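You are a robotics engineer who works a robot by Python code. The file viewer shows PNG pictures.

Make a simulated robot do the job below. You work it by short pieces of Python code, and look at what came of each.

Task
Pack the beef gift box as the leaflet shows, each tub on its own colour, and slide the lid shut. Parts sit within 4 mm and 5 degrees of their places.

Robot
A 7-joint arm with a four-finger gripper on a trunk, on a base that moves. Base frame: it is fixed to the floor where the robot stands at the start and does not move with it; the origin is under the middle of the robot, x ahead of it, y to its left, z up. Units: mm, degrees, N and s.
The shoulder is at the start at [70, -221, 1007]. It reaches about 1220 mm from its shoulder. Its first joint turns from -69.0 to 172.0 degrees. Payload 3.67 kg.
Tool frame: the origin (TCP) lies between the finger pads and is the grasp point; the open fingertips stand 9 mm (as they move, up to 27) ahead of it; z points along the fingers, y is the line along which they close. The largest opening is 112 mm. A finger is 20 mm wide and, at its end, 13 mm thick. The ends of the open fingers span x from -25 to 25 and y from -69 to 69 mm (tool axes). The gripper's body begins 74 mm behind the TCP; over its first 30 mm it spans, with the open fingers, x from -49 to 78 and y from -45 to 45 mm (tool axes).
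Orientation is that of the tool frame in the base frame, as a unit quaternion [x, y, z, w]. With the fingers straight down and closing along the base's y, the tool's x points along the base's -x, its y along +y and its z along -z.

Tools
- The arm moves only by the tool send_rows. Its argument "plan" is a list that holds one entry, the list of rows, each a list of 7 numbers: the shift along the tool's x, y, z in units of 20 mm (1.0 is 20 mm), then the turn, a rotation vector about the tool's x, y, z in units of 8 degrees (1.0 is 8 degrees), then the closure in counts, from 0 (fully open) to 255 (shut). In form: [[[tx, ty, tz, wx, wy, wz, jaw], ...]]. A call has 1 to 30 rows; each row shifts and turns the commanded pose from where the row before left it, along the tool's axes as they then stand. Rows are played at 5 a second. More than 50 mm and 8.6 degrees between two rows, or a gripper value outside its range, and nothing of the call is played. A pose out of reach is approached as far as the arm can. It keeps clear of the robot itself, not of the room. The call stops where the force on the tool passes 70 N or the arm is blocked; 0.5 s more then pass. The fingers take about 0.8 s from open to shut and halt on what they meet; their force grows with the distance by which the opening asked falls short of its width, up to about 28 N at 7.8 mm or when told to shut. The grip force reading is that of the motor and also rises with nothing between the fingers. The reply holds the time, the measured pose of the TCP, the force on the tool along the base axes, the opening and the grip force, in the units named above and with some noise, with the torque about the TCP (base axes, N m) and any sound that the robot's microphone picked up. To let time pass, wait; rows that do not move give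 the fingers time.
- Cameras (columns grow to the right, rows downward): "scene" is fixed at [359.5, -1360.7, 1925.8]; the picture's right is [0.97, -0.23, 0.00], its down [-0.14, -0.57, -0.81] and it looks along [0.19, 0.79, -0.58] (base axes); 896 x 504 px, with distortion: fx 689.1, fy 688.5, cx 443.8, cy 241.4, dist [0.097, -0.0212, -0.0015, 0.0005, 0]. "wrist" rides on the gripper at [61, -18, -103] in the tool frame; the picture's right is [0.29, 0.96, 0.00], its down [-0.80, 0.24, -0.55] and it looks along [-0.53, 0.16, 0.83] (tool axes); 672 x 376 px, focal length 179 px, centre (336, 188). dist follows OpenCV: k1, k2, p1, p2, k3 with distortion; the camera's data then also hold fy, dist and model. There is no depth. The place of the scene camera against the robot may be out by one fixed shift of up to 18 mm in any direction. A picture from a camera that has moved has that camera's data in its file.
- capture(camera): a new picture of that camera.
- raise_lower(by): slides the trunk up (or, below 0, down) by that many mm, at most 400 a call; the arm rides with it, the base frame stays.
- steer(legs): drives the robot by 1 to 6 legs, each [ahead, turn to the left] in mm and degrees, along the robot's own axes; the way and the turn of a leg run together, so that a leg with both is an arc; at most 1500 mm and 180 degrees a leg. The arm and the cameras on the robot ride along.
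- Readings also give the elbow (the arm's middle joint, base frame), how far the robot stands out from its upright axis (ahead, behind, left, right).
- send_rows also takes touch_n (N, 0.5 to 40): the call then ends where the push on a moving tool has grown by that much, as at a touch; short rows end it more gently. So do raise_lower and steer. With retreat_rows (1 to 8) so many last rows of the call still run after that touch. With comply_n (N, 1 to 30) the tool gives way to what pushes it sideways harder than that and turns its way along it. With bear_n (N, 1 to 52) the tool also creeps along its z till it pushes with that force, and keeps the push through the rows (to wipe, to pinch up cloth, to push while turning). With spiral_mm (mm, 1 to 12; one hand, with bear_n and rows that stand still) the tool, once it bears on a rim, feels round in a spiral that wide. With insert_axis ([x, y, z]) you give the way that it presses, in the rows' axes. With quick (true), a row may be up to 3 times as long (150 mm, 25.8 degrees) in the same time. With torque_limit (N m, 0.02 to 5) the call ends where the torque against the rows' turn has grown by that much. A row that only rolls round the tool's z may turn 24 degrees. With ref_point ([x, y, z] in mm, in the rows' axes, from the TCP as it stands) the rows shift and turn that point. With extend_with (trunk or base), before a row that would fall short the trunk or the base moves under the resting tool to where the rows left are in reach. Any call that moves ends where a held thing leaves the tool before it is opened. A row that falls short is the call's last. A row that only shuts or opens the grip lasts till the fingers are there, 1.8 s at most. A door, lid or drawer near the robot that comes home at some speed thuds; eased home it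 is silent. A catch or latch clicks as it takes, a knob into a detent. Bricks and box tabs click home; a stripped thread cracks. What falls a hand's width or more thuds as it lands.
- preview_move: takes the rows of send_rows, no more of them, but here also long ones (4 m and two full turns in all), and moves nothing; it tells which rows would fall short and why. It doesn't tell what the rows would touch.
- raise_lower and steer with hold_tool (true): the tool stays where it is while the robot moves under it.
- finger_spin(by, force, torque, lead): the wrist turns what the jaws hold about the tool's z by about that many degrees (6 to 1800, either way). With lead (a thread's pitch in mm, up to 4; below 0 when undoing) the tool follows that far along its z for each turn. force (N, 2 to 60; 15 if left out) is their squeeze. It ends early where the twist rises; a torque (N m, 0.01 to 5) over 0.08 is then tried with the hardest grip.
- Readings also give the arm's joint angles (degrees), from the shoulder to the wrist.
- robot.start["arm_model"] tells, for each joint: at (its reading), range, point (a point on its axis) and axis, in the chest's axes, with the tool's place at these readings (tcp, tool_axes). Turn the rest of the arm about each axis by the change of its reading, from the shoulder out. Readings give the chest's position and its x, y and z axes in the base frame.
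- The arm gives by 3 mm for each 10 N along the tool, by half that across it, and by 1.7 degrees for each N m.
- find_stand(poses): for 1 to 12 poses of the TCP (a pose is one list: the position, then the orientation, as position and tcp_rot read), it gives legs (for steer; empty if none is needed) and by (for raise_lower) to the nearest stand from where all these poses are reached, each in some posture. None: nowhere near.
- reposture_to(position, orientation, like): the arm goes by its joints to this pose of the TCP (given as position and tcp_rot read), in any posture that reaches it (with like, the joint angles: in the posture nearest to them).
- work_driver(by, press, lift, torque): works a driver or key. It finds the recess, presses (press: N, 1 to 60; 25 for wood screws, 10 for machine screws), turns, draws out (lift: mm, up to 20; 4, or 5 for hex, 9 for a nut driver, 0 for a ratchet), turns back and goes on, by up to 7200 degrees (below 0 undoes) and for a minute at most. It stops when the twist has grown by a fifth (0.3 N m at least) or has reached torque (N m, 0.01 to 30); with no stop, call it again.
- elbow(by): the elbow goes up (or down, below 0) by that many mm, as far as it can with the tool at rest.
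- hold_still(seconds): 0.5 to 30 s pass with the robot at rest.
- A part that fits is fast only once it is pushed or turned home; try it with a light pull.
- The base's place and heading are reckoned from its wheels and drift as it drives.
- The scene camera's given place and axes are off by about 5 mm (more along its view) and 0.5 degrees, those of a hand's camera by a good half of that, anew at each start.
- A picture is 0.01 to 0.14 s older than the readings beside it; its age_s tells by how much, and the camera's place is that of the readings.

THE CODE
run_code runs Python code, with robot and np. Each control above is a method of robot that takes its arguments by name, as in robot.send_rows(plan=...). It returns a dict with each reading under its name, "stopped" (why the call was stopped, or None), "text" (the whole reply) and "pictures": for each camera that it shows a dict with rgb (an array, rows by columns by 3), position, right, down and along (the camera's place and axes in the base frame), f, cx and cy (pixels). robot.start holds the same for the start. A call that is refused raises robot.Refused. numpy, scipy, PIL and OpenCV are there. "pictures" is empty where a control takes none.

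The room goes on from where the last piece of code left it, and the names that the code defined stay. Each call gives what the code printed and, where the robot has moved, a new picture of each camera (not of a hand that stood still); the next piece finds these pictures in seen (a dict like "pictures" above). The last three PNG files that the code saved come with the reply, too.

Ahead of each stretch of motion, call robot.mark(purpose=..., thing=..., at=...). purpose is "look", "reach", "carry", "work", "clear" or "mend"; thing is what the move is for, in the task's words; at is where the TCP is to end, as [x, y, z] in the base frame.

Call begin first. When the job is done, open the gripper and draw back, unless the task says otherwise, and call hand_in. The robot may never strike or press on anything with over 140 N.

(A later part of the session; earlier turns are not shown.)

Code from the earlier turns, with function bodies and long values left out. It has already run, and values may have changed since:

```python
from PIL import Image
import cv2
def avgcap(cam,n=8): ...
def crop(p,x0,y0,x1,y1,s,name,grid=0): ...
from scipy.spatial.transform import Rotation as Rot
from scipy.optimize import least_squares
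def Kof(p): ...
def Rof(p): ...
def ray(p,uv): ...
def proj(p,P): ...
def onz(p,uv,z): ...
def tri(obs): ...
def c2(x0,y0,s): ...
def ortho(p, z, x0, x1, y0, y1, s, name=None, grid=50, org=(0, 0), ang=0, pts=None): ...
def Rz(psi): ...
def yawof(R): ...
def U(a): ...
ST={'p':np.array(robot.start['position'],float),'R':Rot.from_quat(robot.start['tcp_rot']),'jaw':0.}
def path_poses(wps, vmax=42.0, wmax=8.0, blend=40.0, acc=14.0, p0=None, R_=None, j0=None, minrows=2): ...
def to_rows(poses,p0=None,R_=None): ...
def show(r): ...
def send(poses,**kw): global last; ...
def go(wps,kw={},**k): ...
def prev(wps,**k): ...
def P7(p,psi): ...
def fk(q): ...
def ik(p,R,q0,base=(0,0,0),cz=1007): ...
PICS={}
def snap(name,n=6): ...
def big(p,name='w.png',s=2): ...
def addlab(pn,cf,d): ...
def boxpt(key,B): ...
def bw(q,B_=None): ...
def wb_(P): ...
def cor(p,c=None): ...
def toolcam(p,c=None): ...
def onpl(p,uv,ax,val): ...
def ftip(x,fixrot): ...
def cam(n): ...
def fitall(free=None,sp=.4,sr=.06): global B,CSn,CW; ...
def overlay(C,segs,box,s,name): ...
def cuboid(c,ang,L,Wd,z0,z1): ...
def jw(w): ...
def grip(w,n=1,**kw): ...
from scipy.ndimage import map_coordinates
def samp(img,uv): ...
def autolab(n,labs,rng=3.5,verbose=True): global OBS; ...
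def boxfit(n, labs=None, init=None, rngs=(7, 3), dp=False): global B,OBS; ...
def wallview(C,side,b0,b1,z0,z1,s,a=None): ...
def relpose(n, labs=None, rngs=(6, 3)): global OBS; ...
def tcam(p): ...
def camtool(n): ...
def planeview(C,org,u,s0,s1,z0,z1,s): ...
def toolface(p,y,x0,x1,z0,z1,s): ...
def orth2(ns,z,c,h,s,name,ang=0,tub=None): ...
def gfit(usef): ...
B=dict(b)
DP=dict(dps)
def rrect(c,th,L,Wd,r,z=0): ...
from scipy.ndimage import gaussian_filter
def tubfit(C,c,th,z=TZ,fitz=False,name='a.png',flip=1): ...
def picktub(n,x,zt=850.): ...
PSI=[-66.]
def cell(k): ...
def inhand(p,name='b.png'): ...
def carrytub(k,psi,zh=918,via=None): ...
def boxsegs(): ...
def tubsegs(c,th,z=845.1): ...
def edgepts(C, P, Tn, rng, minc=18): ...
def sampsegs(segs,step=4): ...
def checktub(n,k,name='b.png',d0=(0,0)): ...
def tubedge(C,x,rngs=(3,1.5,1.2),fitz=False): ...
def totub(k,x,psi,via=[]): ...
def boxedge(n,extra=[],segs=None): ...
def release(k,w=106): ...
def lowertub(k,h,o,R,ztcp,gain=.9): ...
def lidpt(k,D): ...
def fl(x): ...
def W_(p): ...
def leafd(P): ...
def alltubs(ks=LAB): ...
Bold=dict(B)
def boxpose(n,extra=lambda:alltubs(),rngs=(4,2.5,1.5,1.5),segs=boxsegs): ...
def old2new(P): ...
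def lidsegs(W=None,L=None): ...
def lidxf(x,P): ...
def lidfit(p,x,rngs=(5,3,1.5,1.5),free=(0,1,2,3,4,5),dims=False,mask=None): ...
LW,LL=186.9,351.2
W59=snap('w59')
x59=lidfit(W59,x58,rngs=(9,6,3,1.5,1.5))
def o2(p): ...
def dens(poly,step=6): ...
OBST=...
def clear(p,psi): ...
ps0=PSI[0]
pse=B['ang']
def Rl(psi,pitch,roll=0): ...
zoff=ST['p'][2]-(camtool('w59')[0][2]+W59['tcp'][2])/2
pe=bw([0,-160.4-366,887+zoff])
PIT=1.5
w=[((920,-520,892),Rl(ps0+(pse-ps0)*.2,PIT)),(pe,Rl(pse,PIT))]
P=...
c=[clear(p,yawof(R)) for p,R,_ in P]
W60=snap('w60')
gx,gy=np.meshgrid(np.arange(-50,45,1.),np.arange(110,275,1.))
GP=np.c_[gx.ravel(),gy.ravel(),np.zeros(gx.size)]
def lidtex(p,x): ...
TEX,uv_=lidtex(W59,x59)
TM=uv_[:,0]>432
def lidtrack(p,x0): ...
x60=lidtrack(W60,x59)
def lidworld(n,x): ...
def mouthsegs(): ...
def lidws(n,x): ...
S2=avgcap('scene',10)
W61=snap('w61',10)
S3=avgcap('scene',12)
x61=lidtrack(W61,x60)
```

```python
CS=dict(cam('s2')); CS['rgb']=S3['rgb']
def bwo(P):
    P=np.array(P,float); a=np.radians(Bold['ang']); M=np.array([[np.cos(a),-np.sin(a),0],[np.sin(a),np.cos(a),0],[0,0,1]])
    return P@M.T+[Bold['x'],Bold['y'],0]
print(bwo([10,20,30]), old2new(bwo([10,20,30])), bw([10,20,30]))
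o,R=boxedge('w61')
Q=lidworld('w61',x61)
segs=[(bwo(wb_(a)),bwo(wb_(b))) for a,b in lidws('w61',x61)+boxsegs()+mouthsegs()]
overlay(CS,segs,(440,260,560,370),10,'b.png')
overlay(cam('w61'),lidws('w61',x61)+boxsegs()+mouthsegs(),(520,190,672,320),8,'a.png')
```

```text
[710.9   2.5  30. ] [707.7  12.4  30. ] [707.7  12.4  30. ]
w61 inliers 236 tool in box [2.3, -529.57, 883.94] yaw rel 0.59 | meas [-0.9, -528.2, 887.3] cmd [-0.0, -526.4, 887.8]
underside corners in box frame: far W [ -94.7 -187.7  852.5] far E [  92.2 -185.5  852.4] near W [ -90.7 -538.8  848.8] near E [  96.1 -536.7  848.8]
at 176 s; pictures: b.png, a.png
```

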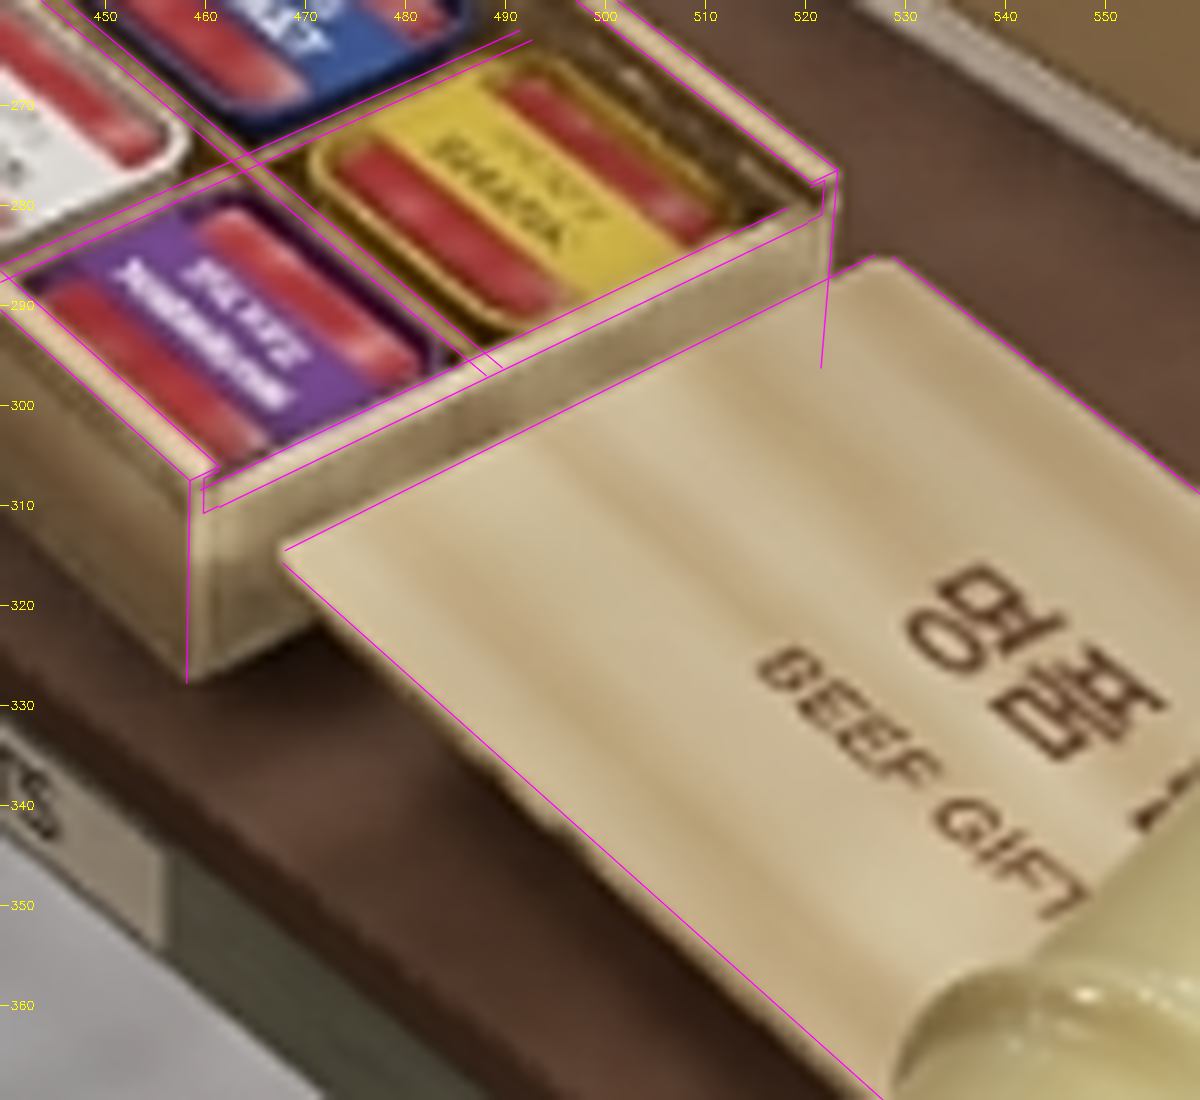

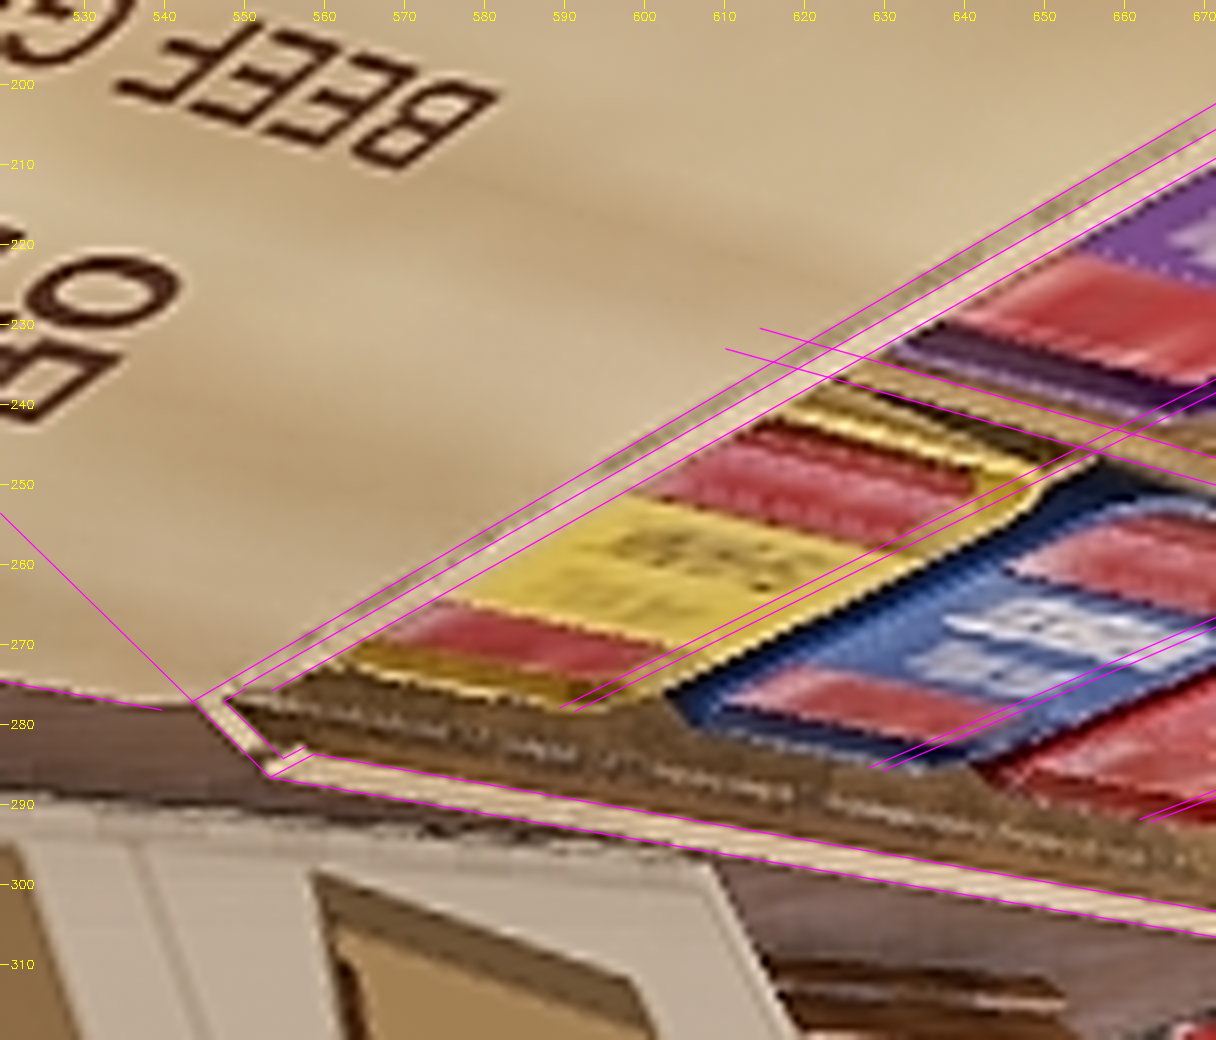

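```python
def joint(n,x,S,lidmask=None,boxmask=None,verbose=True):
    C0=cor(PICS[n]); CS=dict(cam('s2')); CS['rgb']=S['rgb']
    # refine the scene camera's box registration (shift only) from the box edges
    Pb,Tb=sampsegs(boxsegs()); Pl,Tl=sampsegs(lidsegs(),2.5)
    Pbb=wb_(Pb)
    mw=np.ones(len(Pb),bool) if boxmask is None else boxmask(Pbb)
    ml=(Pl[:,1]>150)&~((Pl[:,1]>LL-20)&(np.abs(Pl[:,0])>LW/2-2))
    if lidmask is not None: ml&=lidmask(Pl)
    Pl=Pl[ml];Tl=Tl[ml]
    DP[n]=np.zeros(6); o0,R0=camtool(n); d0=Rof(C0)@(PICS[n]['tcp']-o0)
    def lidw(z,P):
        DP[n]=z; o,R=camtool(n); return bwo(wb_(o+R.apply(lidxf(x,P))))
    z=np.r_[d0,0,0,0]
    for rng in(3,2,1.5):
        q,nn,ok=edgepts(cor(C0,z),Pb,Tb,rng); ok&=mw
        A=lidw(z,Pl); T2=lidw(z,Pl+Tl)-A
        q2,n2,ok2=edgepts(CS,A,T2,rng,minc=25)
        f=lambda z:np.r_[((proj(cor(C0,z),Pb[ok])-q[ok])*nn[ok]).sum(1),((proj(CS,lidw(z,Pl[ok2]))-q2[ok2])*n2[ok2]).sum(1),z[3:]*8,(z[:3]-d0)*1.2]
        s=least_squares(f,z,loss='cauchy',f_scale=.4); z=s.x
    DP[n]=z; o,R=camtool(n)
    print(n,'pts',ok.sum(),ok2.sum(),'tool in box',np.round(wb_(o),2).tolist(),'yaw rel %.2f'%(yawof(R)-B['ang']),'| meas',np.round(wb_(PICS[n]['tcp']),1).tolist(),'cmd',np.round(wb_(PICS[n]['cmd']),1).tolist(), np.round(z,2))
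    r2=s.fun[ok.sum():ok.sum()+ok2.sum()]; PP=Pl[ok2]
    for nm,m in(('W',PP[:,0]>LW/2-1),('E',PP[:,0]<-LW/2+1),('far',PP[:,1]>LL-1)):
        if m.any(): print(nm,m.sum(),np.round(np.median(r2[m]),2))
    return lidworld(n,x)
bm=lambda P:(np.abs(P[:,0])>85)&(P[:,2]>860)|(P[:,1]<-152)
Q=joint('w61',x61,S3,boxmask=bm)
segs=[(bwo(wb_(a)),bwo(wb_(b))) for a,b in lidws('w61',x61)+boxsegs()+mouthsegs()]
overlay(CS,segs,(440,260,560,370),10,'b.png')
overlay(cam('w61'),lidws('w61',x61)+boxsegs()+mouthsegs(),(520,190,672,320),8,'a.png')
```

```text
w61 pts 196 209 tool in box [-8.87, -528.86, 892.7] yaw rel -0.90 | meas [-0.9, -528.2, 887.3] cmd [-0.0, -526.4, 887.8] [ 5.5 -2.9 -8.   0.4  1.5 -0.2]
W 72 0.05
E 65 -0.11
far 72 0.01
underside corners in box frame: far W [ -96.4 -185.4  852. ] far E [  90.4 -188.1  854.3] near W [-101.7 -536.5  856.6] near E [  85.2 -539.3  858.9]
at 176 s; pictures: b.png, a.png
```

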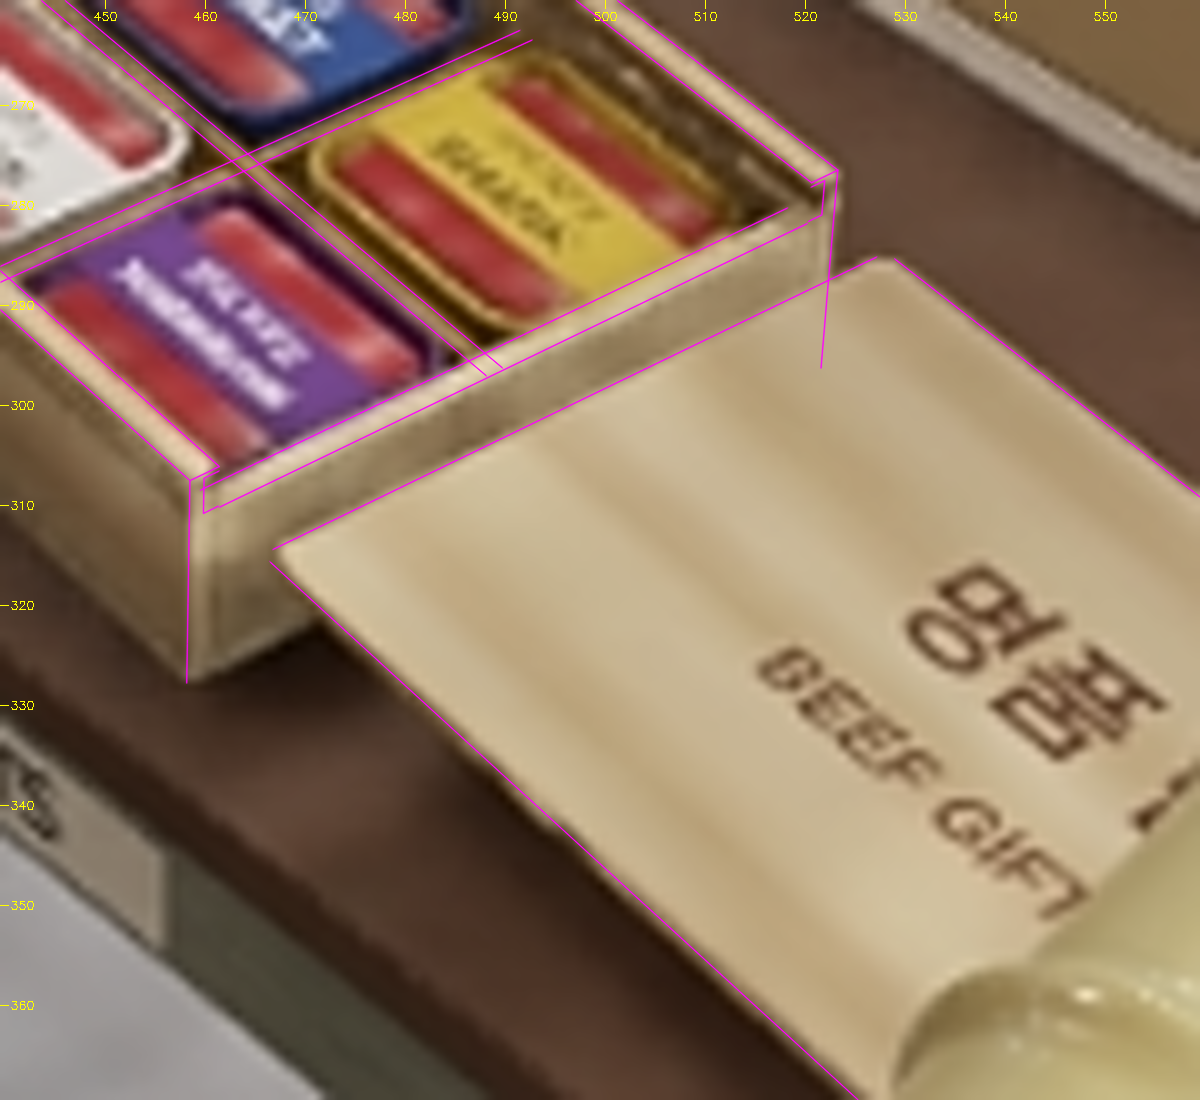

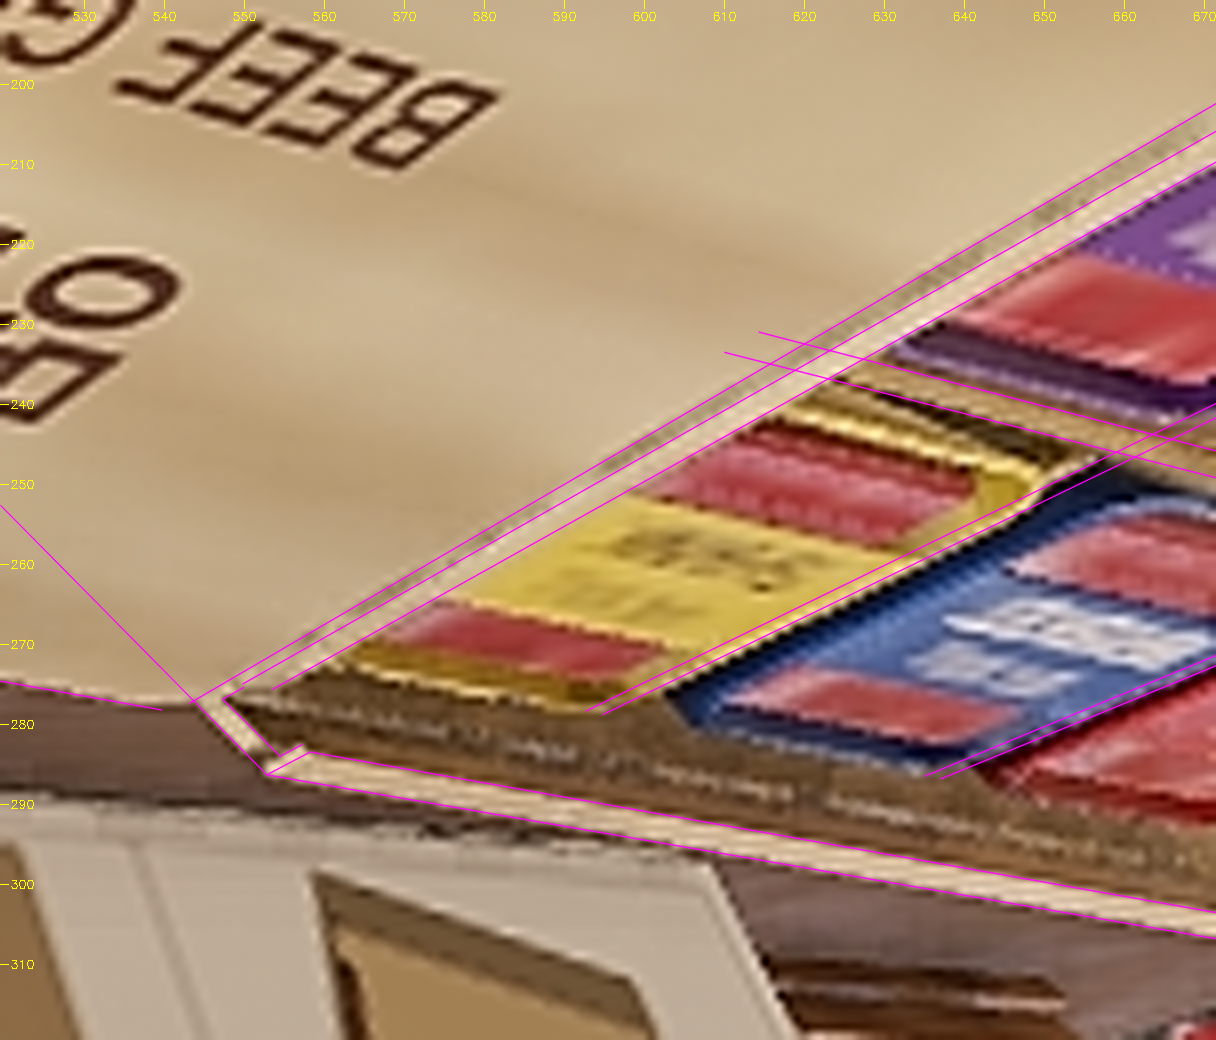

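```python
pc=wb_(ST['p']); print(pc)
tgt=bw([2.0,pc[1]+21,888.4])
robot.mark(purpose='carry',thing='lid',at=[float(v) for v in tgt])
r=go([(tgt,None,255)],kw=dict(touch_n=3),vmax=6,acc=4)
print(r['text'][:900])
W62=snap('w62',10); S4=avgcap('scene',12); x62=lidtrack(W62,x61)
DP['w62']=np.zeros(6); print('raw'); lidworld('w62',x62)
o,R=boxedge('w62'); Q=lidworld('w62',x62)
CS['rgb']=S4['rgb']
segs=[(bwo(wb_(a)),bwo(wb_(b))) for a,b in lidws('w62',x62)+boxsegs()+mouthsegs()]
overlay(CS,segs,(440,260,560,370),10,'b.png')
crop(CS,440,260,560,370,10,'c.png',10)
crop(W62,520,230,620,310,12,'a.png',10)
```

```text
[  -0.  -526.4  887.8]
t 177.7 pos [903.3, -476.3, 887.2] yaw 22.5 z-axis [-0.5  1.3] F [-0.1, -0.1, -1.2] T [-0.24, -0.09, -0.02] w 14.1 ff 27.6 stop None 
  J [115.6, 62.7, 68.5, 102.3, 102.7, 88.6, -161.8] elbow [517.0, -767.4, 1108.5] cmd-meas [-2.   0.2  1.2]
   joints allow a turn about the tool's z of: [360.0, -10.0]
time_s: 177.7
position: [903.3, -476.3, 887.2]
tcp_rot: [-0.195, 0.981, 0.012, -0.002]
force: [-0.1, -0.1, -1.2]
wrist_torque: [-0.24, -0.09, -0.02]
width: 14.1
finger_force: 27.6
joint angles: [115.6, 62.7, 68.5, 102.3, 102.7, 88.6, -161.8]
elbow: [517.0, -767.4, 1108.5]
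joints allow a turn about the tool's z of: [360.0, -10.0]
trunk travel left (down, up): [-453.0, 387.0]
robot x, y, heading: [159.3, -118.9, 3.2]
stands out: [777.0, 280.0, 300.0, 759.0]
chest position: [159.2, -120.7, 1006.6]
chest axes: [[0.9982, 0.0602, -0.0003], [-0.0602, 0.9982, 0.0008], [0.0004, -0.0007, 1.0]]
lid in hand [-0.39, -9.37, 29.38, 1.59, -0.11, -0.06]
raw
underside corners in box frame: far W [ -92.8 -164.6  851. ] far E [  94.1 -164.   851.3] near W [ -91.7 -515.8  852.1] near E [  95.2 -515.2  852.5]
w62 inliers 232 tool in box [11.24, -507.29, 879.1] yaw rel 1.29 | meas [3.8, -506.4, 887.2] cmd [2.0, -505.4, 888.4]
underside corners in box frame: far W [ -90.1 -166.4  849.6] far E [  96.8 -162.   849. ] near W [ -81.8 -517.5  844.1] near E [ 105.1 -513.1  843.5]
at 178 s; pictures: scene, wrist, b.png, c.png, a.png
```

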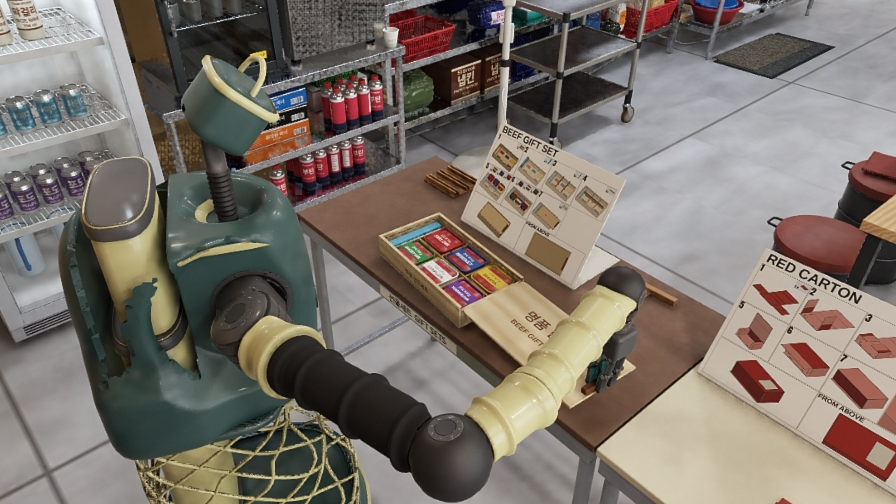

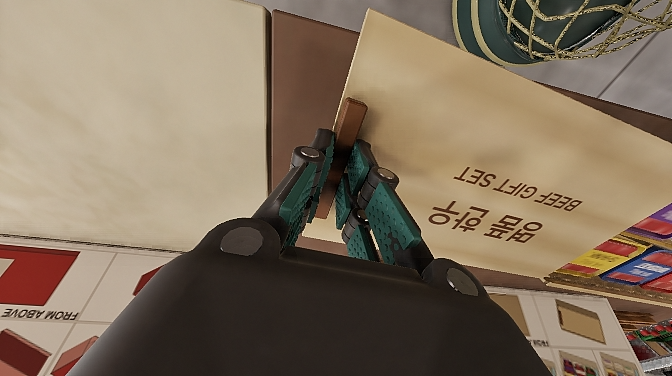

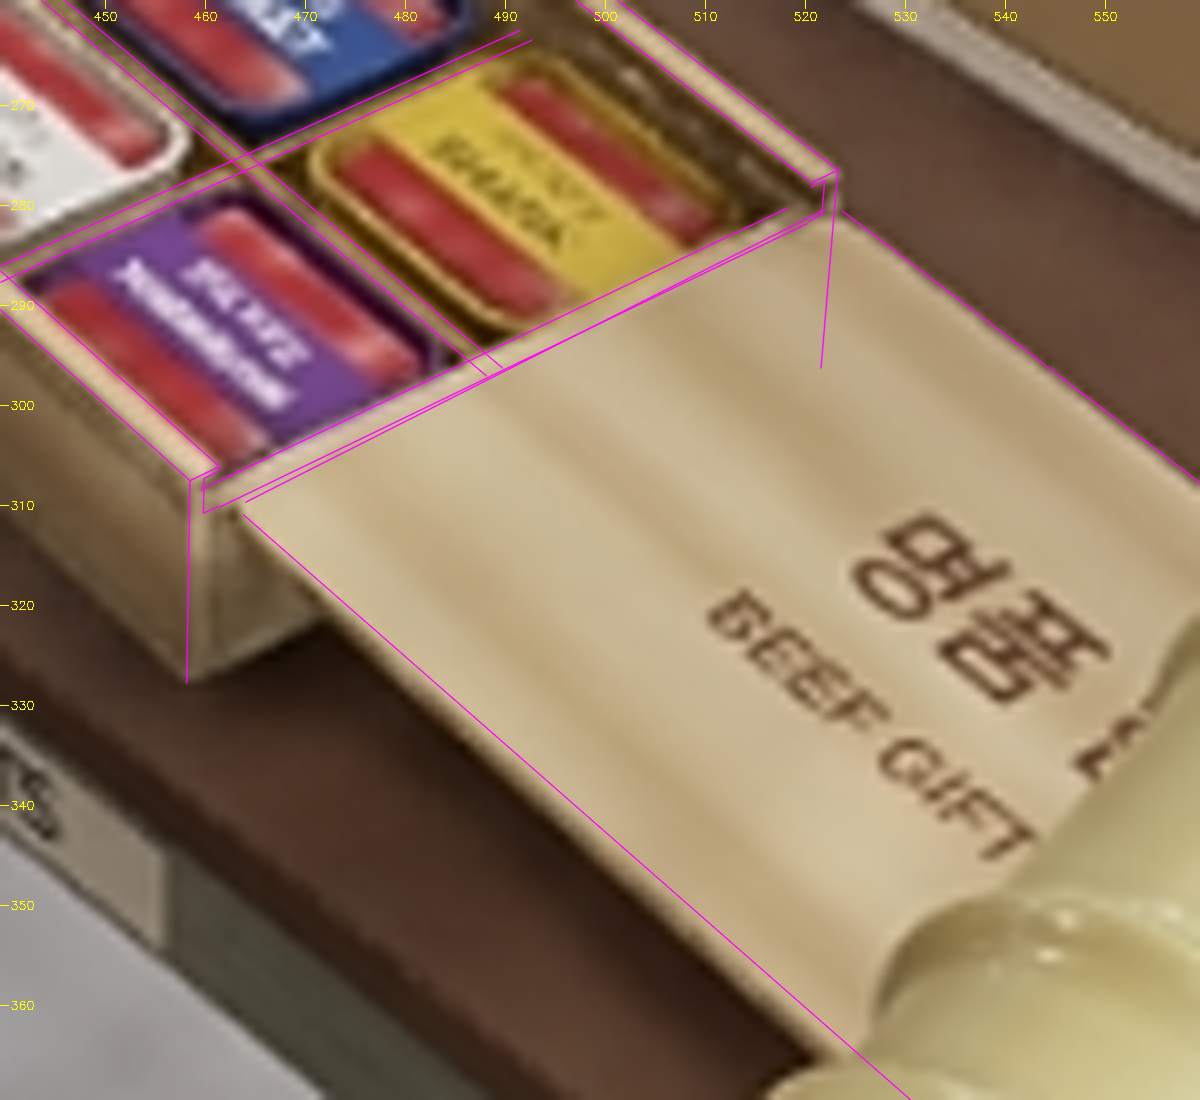

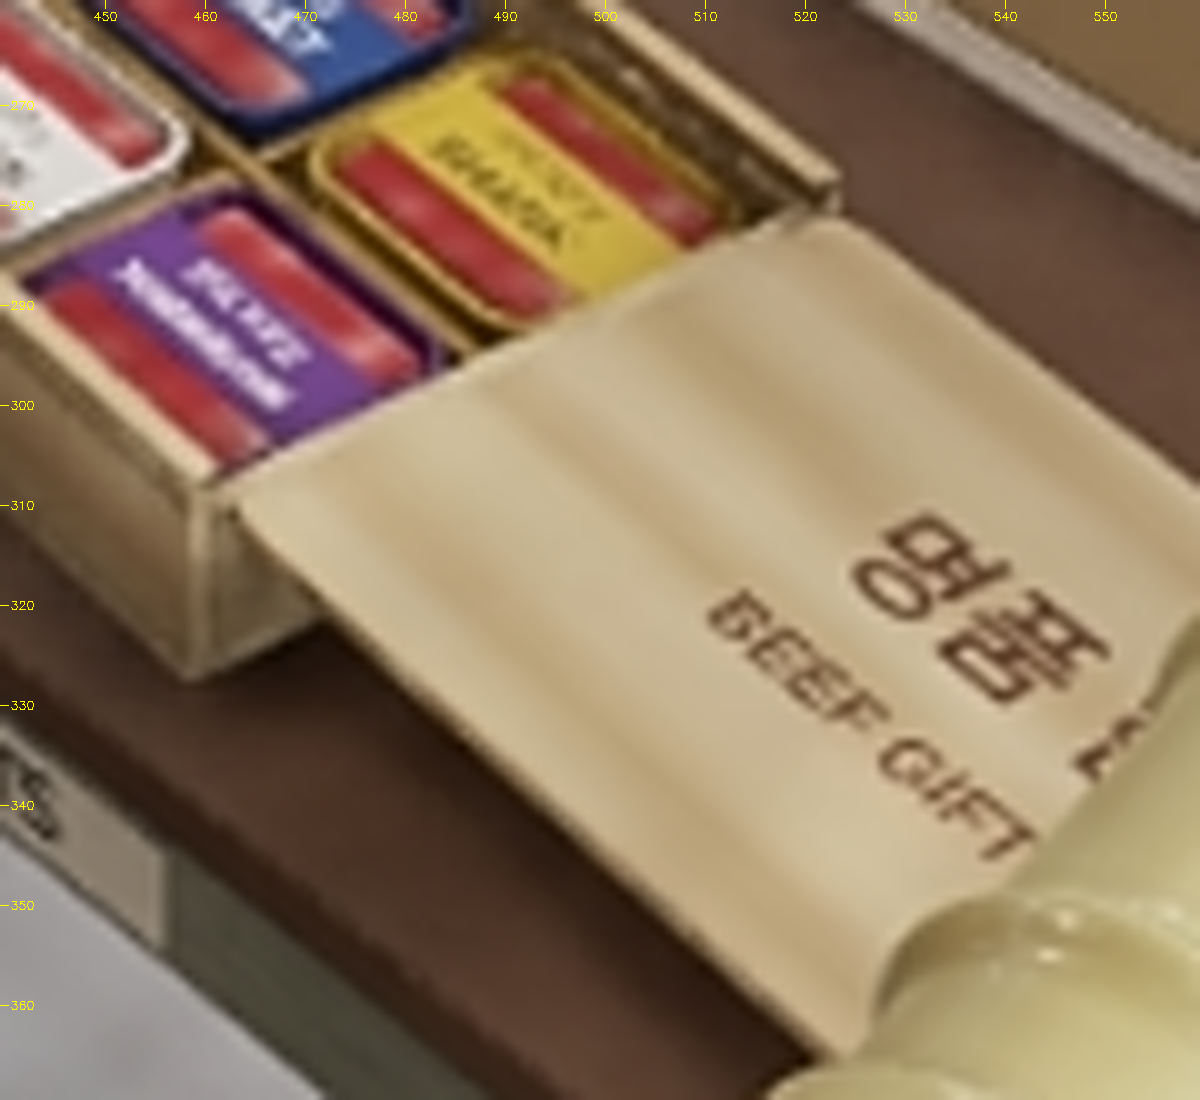

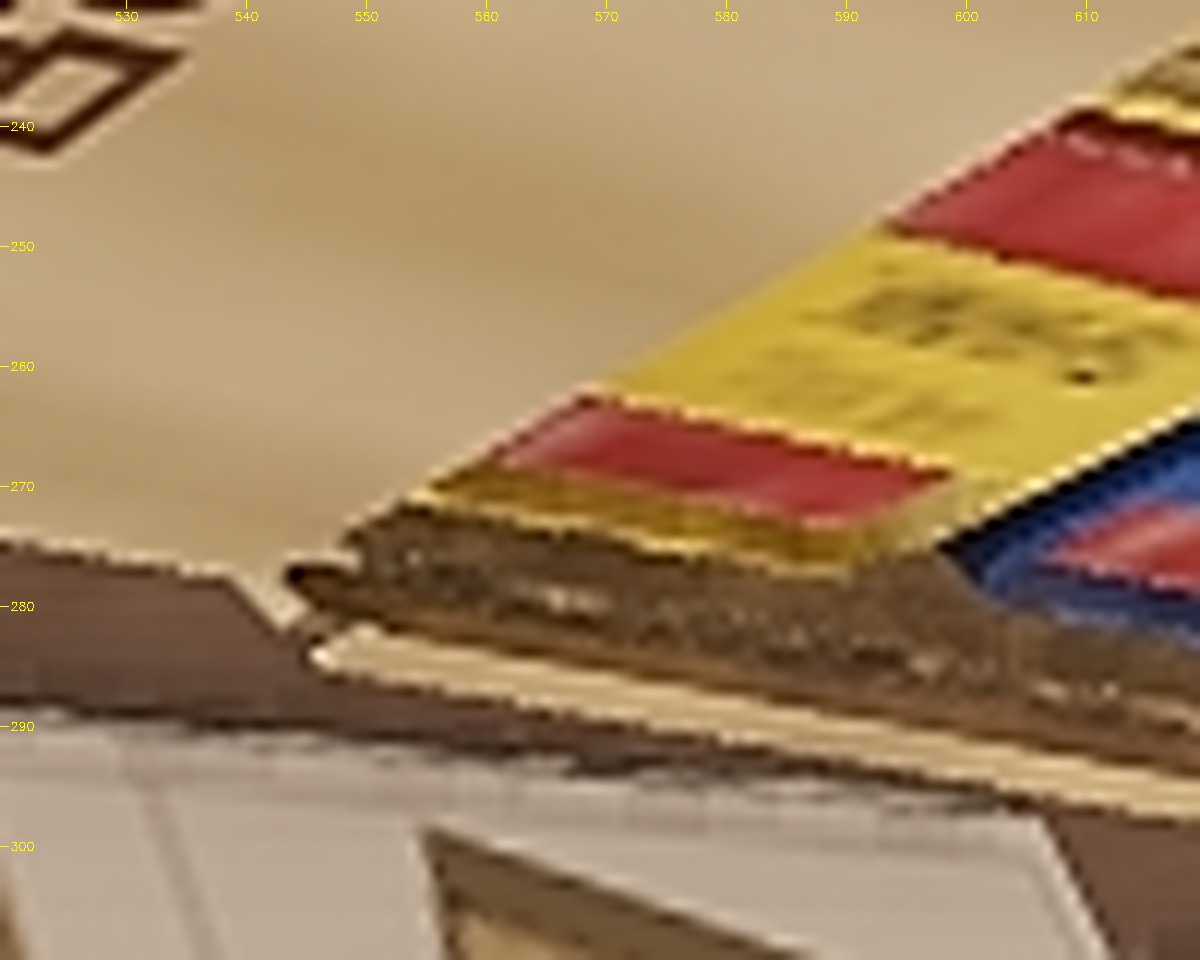

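```python
def joint2(n,x,S,wp=6.,wr=10.,usefar=False,useS=(True,True),box=None):
    C0=cor(PICS[n]); CS=dict(cam('s2')); CS['rgb']=S['rgb']
    L=lambda a,b:(bw(a),bw(b))
    groups={'Eout':[L((B['A'],-155,B['zt']),(B['A'],180,B['zt']))],'Ein':[L((B['At'],-150,B['zt']),(B['At'],180,B['zt']))]}
    if useS[0]: groups['Sin']=[L((-60,B['Si'],B['zs']),(85,B['Si'],B['zs']))]
    if useS[1]: groups['Sout']=[L((-60,B['S'],B['zs']),(85,B['S'],B['zs']))]
    Ps=[];Ts=[];G=[]
    for k,v in groups.items():
        P,T=sampsegs(v); Ps.append(P);Ts.append(T);G+=[k]*len(P)
    Pb=np.vstack(Ps);Tb=np.vstack(Ts);G=np.array(G)
    Pl,Tl=sampsegs(lidsegs(),2.5)
    ml=((Pl[:,1]>200)&(Pl[:,1]<LL-20)&(Pl[:,0]<-LW/2+1))
    if usefar: ml|=(Pl[:,1]>LL-1)&(np.abs(Pl[:,0])<85)
    Pl=Pl[ml];Tl=Tl[ml]
    DP[n]=np.zeros(6); o0,R0=camtool(n); 
    d0=Rof(C0)@(PICS[n]['tcp']-o0)*.5
    def lidw(z,P):
        DP[n]=z; o,R=camtool(n); return bwo(wb_(o+R.apply(lidxf(x,P))))
    z=np.r_[d0,0,0,0]; rob=lambda r:np.sign(r)*.4*np.sqrt(np.log1p((r/.4)**2))
    for rng in(2.5,1.5,1.5):
        q,nn,ok=edgepts(cor(C0,z),Pb,Tb,rng)
        A=lidw(z,Pl); T2=lidw(z,Pl+Tl)-A
        q2,n2,ok2=edgepts(CS,A,T2,rng,minc=25)
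        raw=lambda z:np.r_[((proj(cor(C0,z),Pb[ok])-q[ok])*nn[ok]).sum(1),((proj(CS,lidw(z,Pl[ok2]))-q2[ok2])*n2[ok2]).sum(1)]
        f=lambda z:np.r_[rob(raw(z)),z[3:]*wr,(z[:3]-d0)*wp]
        s=least_squares(f,z); z=s.x
    rr=raw(z); DP[n]=z; o,R=camtool(n)
    print(n,'tool in box',np.round(wb_(o),2).tolist(),'yaw rel %.2f'%(yawof(R)-B['ang']),'| meas',np.round(wb_(PICS[n]['tcp']),1).tolist(),'cmd',np.round(wb_(PICS[n]['cmd']),1).tolist(), np.round(z,2))
    print({k:(int((G[ok]==k).sum()),round(float(np.median(rr[:ok.sum()][G[ok]==k])),2)) for k in groups if (G[ok]==k).any()})
    r2=rr[ok.sum():]; PP=Pl[ok2]
    print({nm:(int(m.sum()),round(float(np.median(r2[m])),2)) for nm,m in(('E',PP[:,0]<-LW/2+1),('far',PP[:,1]>LL-1)) if m.any()})
    return lidworld(n,x)
for wp in(1.,3.):
    joint2('w61',x61,S3,wp=wp,wr=4,usefar=True)
    joint2('w62',x62,S4,wp=wp,wr=4,useS=(True,False))
    print()
segs=[(bwo(wb_(a)),bwo(wb_(b))) for a,b in lidws('w62',x62)+boxsegs()+mouthsegs()]
overlay(CS,segs,(440,260,560,370),10,'b.png')
overlay(cam('w62'),lidws('w62',x62)+boxsegs()+mouthsegs(),(520,190,672,320),8,'a.png')
```

```text
w61 tool in box [-1.51, -528.94, 886.94] yaw rel 0.01 | meas [-0.9, -528.2, 887.3] cmd [-0.0, -526.4, 887.8] [ 0.2  0.5  0.7 -0.   0.1 -0. ]
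{'Eout': (68, 0.12), 'Ein': (62, -0.12), 'Sin': (32, 0.26), 'Sout': (30, -0.16)}
{'E': (52, 0.0), 'far': (68, -0.02)}
underside corners in box frame: far W [ -95.  -186.3  852.5] far E [  91.9 -186.1  852.7] near W [ -94.6 -537.5  851.7] near E [  92.3 -537.3  852. ]
w62 tool in box [2.15, -507.24, 886.37] yaw rel -0.04 | meas [3.8, -506.4, 887.2] cmd [2.0, -505.4, 888.4] [-0.4  0.1  1.2 -0.1  0.1 -0.1]
{'Eout': (68, 0.11), 'Ein': (63, -0.09), 'Sin': (33, 0.02)}
{'E': (52, 0.07)}
underside corners in box frame: far W [ -91.  -164.8  849.7] far E [  95.9 -164.7  849.8] near W [ -90.9 -516.   851.2] near E [  96.  -515.9  851.4]

w61 tool in box [-1.56, -529.01, 887.15] yaw rel -0.00 | meas [-0.9, -528.2, 887.3] cmd [-0.0, -526.4, 887.8] [ 0.2  0.6  0.5 -0.   0.2 -0. ]
{'Eout': (68, 0.13), 'Ein': (62, -0.12), 'Sin': (32, 0.26), 'Sout': (30, -0.16)}
{'E': (52, 0.01), 'far': (68, -0.03)}
underside corners in box frame: far W [ -95.  -186.4  852.6] far E [  91.9 -186.2  852.7] near W [ -94.7 -537.6  852. ] near E [  92.2 -537.4  852.1]
w62 tool in box [2.24, -507.13, 886.9] yaw rel -0.09 | meas [3.8, -506.4, 887.2] cmd [2.0, -505.4, 888.4] [-0.2  0.8  0.9 -0.2  0.2 -0.1]
{'Eout': (68, 0.17), 'Ein': (62, -0.08), 'Sin': (32, 0.02)}
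{'E': (52, 0.14)}
underside corners in box frame: far W [ -90.8 -164.7  849.9] far E [  96.1 -164.7  849.7] near W [ -90.9 -515.8  851.9] near E [  96.  -515.9  851.7]
at 178 s; pictures: b.png, a.png
```

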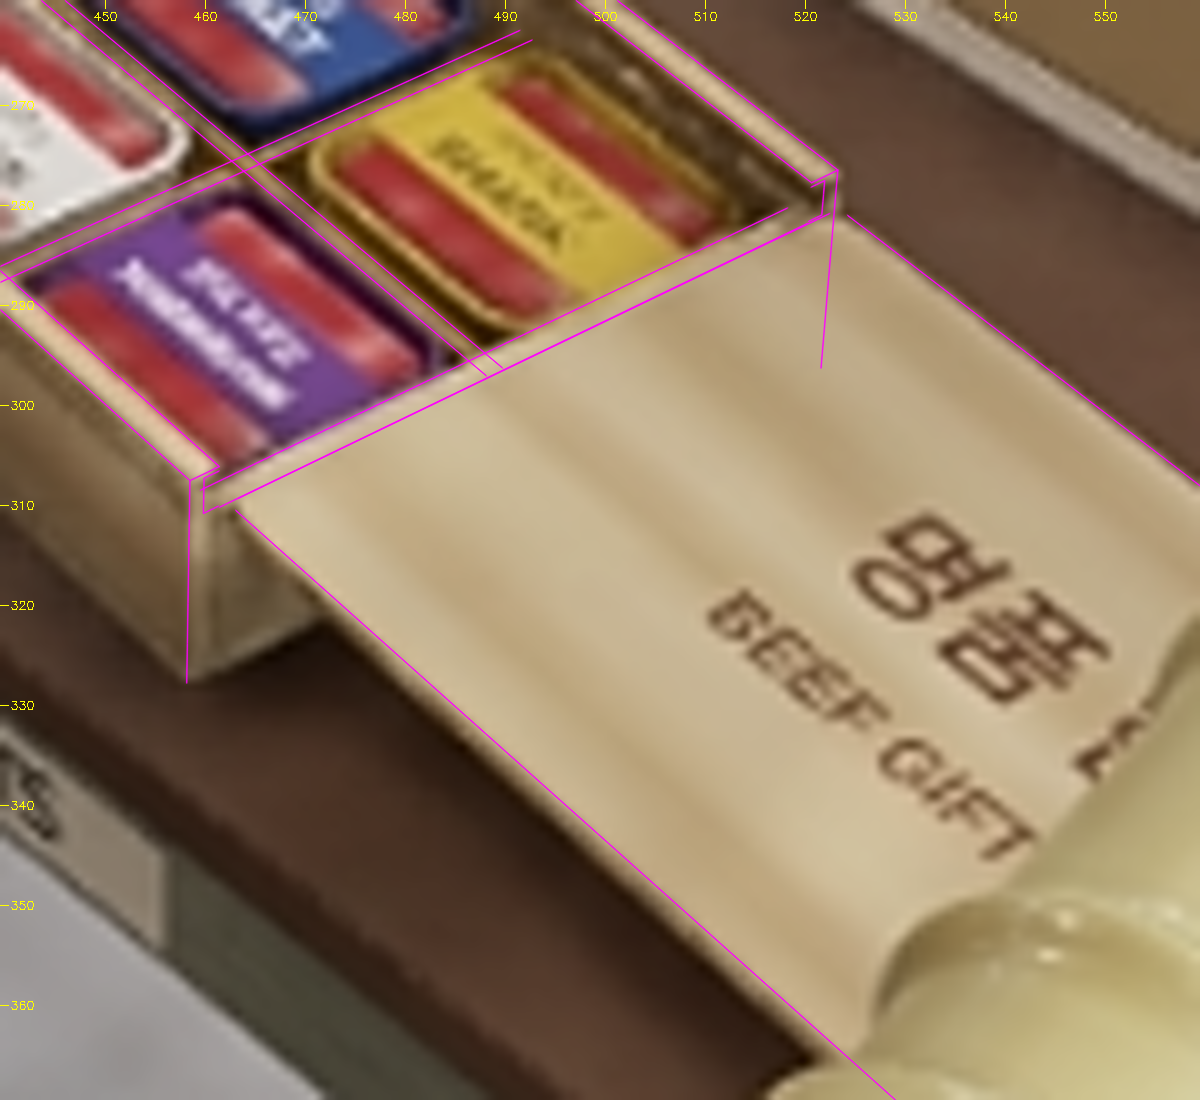

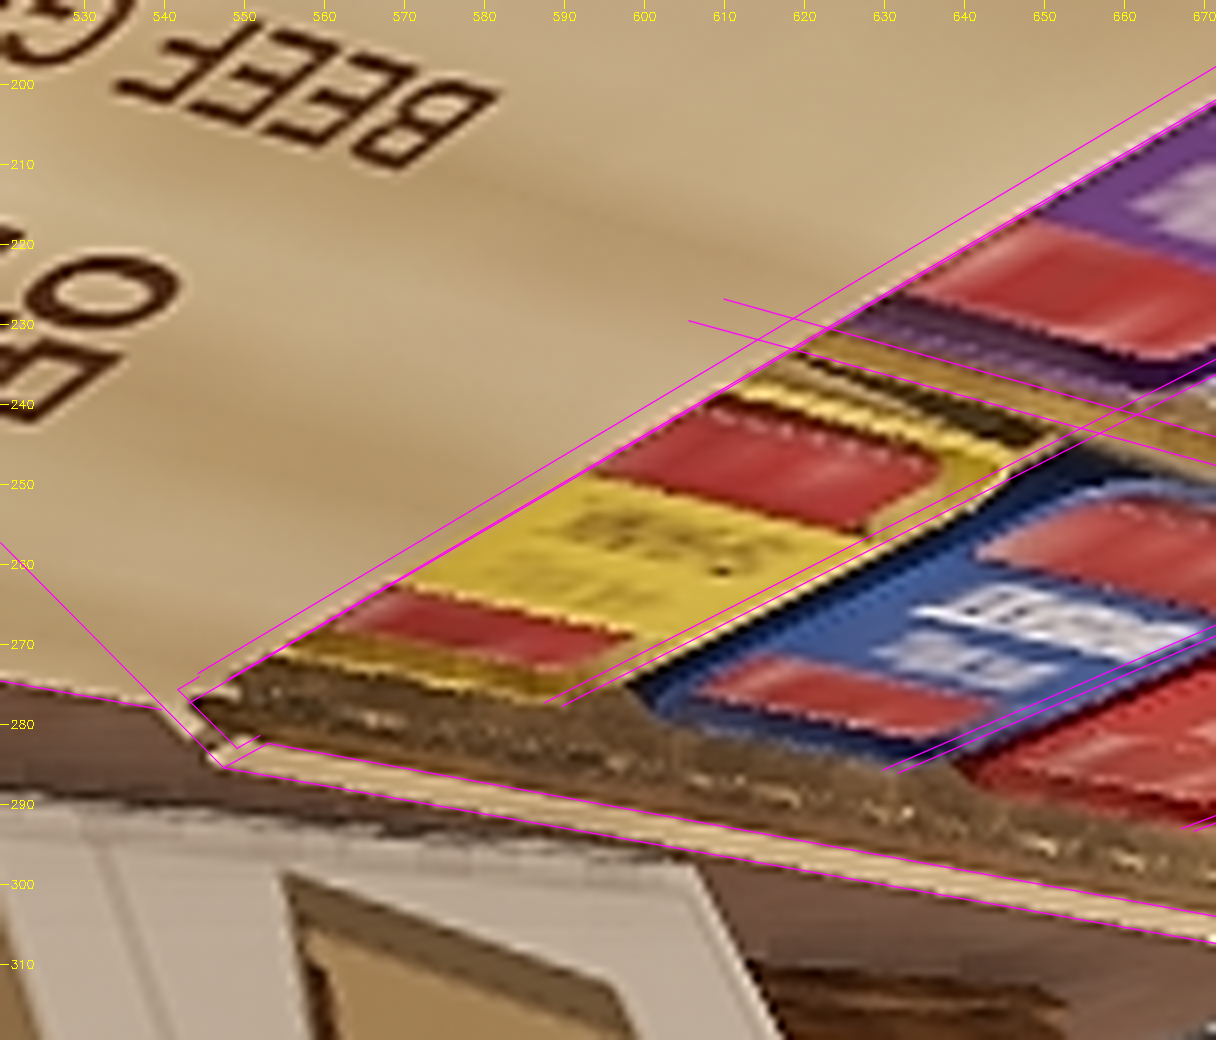

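```python
joint2('w61',x61,S3,wp=3,wr=4,usefar=True)
C61=cam('w61'); o61,R61=camtool('w61')
def gridpts(a0,a1,b0,b1,z,st):
    a,b=np.meshgrid(np.arange(a0,a1,st),np.arange(b0,b1,st)); return np.c_[a.ravel(),b.ravel(),np.full(a.size,z)]
def blur(img,s=.8): return cv2.GaussianBlur(img.astype(np.float32),(0,0),s)
def track(n,x,S,bmin=-125,wp=2.,wr=3.,lb=(190,300)):
    Pw=bw(np.vstack([gridpts(8,86,bmin,-58,845.1,2),gridpts(-60,-8,bmin,-58,845.1,2),gridpts(8,86,-45,45,845.1,3),gridpts(88,101,-140,150,863.4,2)]))
    C0=cor(PICS[n]); uv=proj(C61,Pw); uv2=proj(C0,Pw); m=(uv[:,0]<667)&(uv[:,1]<370)&(uv2[:,0]<664); Pw=Pw[m]
    I1=blur(PICS['w61']['rgb']); I2=blur(PICS[n]['rgb']); t1=samp(I1,proj(C61,Pw))
    CSs=cam('s2'); Pl=gridpts(-LW/2-5,70,lb[0],lb[1],0,2.5)
    J1=blur(S3['rgb']); J2=blur(S['rgb'])
    uvl=proj(CSs,bwo(wb_(o61+R61.apply(lidxf(x61,Pl)))))
    m=(uvl[:,1]-315)<(568-uvl[:,0])*1.0   # clear of the arm
    m&=(uvl[:,1]<347); Pl=Pl[m]; t2=samp(J1,uvl[m])
    DP[n]=np.zeros(6); d0=Rof(C0)@(PICS[n]['tcp']-camtool(n)[0])*.5
    def res(z):
        DP[n]=z; o,R=camtool(n)
        a=samp(I2,proj(cor(C0,z),Pw)); b=samp(J2,proj(CSs,bwo(wb_(o+R.apply(lidxf(x,Pl))))))
        ra=(a/a.mean(0)*t1.mean(0)-t1).ravel()/40; rb=(b/b.mean(0)*t2.mean(0)-t2).ravel()/25
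        return ra,rb
    rob=lambda r:np.sign(r)*.4*np.sqrt(np.log1p((r/.4)**2))
    f=lambda z:np.r_[rob(np.r_[res(z)]),z[3:]*wr,(z[:3]-d0)*wp]
    s=least_squares(f,DP['w61'].copy(),diff_step=None); z=s.x; ra,rb=res(z); o,R=camtool(n)
    print(n,'rms %.1f %.1f'%(ra.std()*40,rb.std()*25),len(ra),len(rb),'tool in box',np.round(wb_(o),2).tolist(),'yaw rel %.2f'%(yawof(R)-B['ang']),'| meas',np.round(wb_(PICS[n]['tcp']),1).tolist(),'cmd',np.round(wb_(PICS[n]['cmd']),1).tolist(), np.round(z,2))
    return lidworld(n,x)
track('w62',x62,S4,wp=.5); track('w62',x62,S4)
overlay(cam('w62'),lidws('w62',x62)+boxsegs()+mouthsegs()+alltubs(),(520,190,672,320),8,'a.png')
overlay(cam('w61'),lidws('w61',x61)+boxsegs()+mouthsegs()+alltubs(),(520,190,672,320),8,'b.png')
```

```text
w61 tool in box [-1.56, -529.01, 887.15] yaw rel -0.00 | meas [-0.9, -528.2, 887.3] cmd [-0.0, -526.4, 887.8] [ 0.2  0.6  0.5 -0.   0.2 -0. ]
{'Eout': (68, 0.13), 'Ein': (62, -0.12), 'Sin': (32, 0.26), 'Sout': (30, -0.16)}
{'E': (52, 0.01), 'far': (68, -0.03)}
underside corners in box frame: far W [ -95.  -186.4  852.6] far E [  91.9 -186.2  852.7] near W [ -94.7 -537.6  852. ] near E [  92.2 -537.4  852.1]
w62 rms 10.4 1.8 9129 8148 tool in box [1.49, -507.54, 887.16] yaw rel -0.05 | meas [3.8, -506.4, 887.2] cmd [2.0, -505.4, 888.4] [-0.6  0.3  0.2 -0.2  0.1 -0.1]
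underside corners in box frame: far W [ -91.8 -165.1  850.7] far E [  95.1 -165.   850.4] near W [ -91.7 -516.3  852.2] near E [  95.2 -516.2  851.9]
w62 rms 10.4 1.8 9129 8148 tool in box [1.75, -507.38, 886.9] yaw rel -0.03 | meas [3.8, -506.4, 887.2] cmd [2.0, -505.4, 888.4] [-0.6  0.4  0.6 -0.2  0.1 -0.1]
underside corners in box frame: far W [ -91.7 -164.9  850.7] far E [  95.2 -164.8  850.3] near W [ -91.4 -516.1  852. ] near E [  95.5 -516.   851.6]
at 178 s; pictures: a.png, b.png
```

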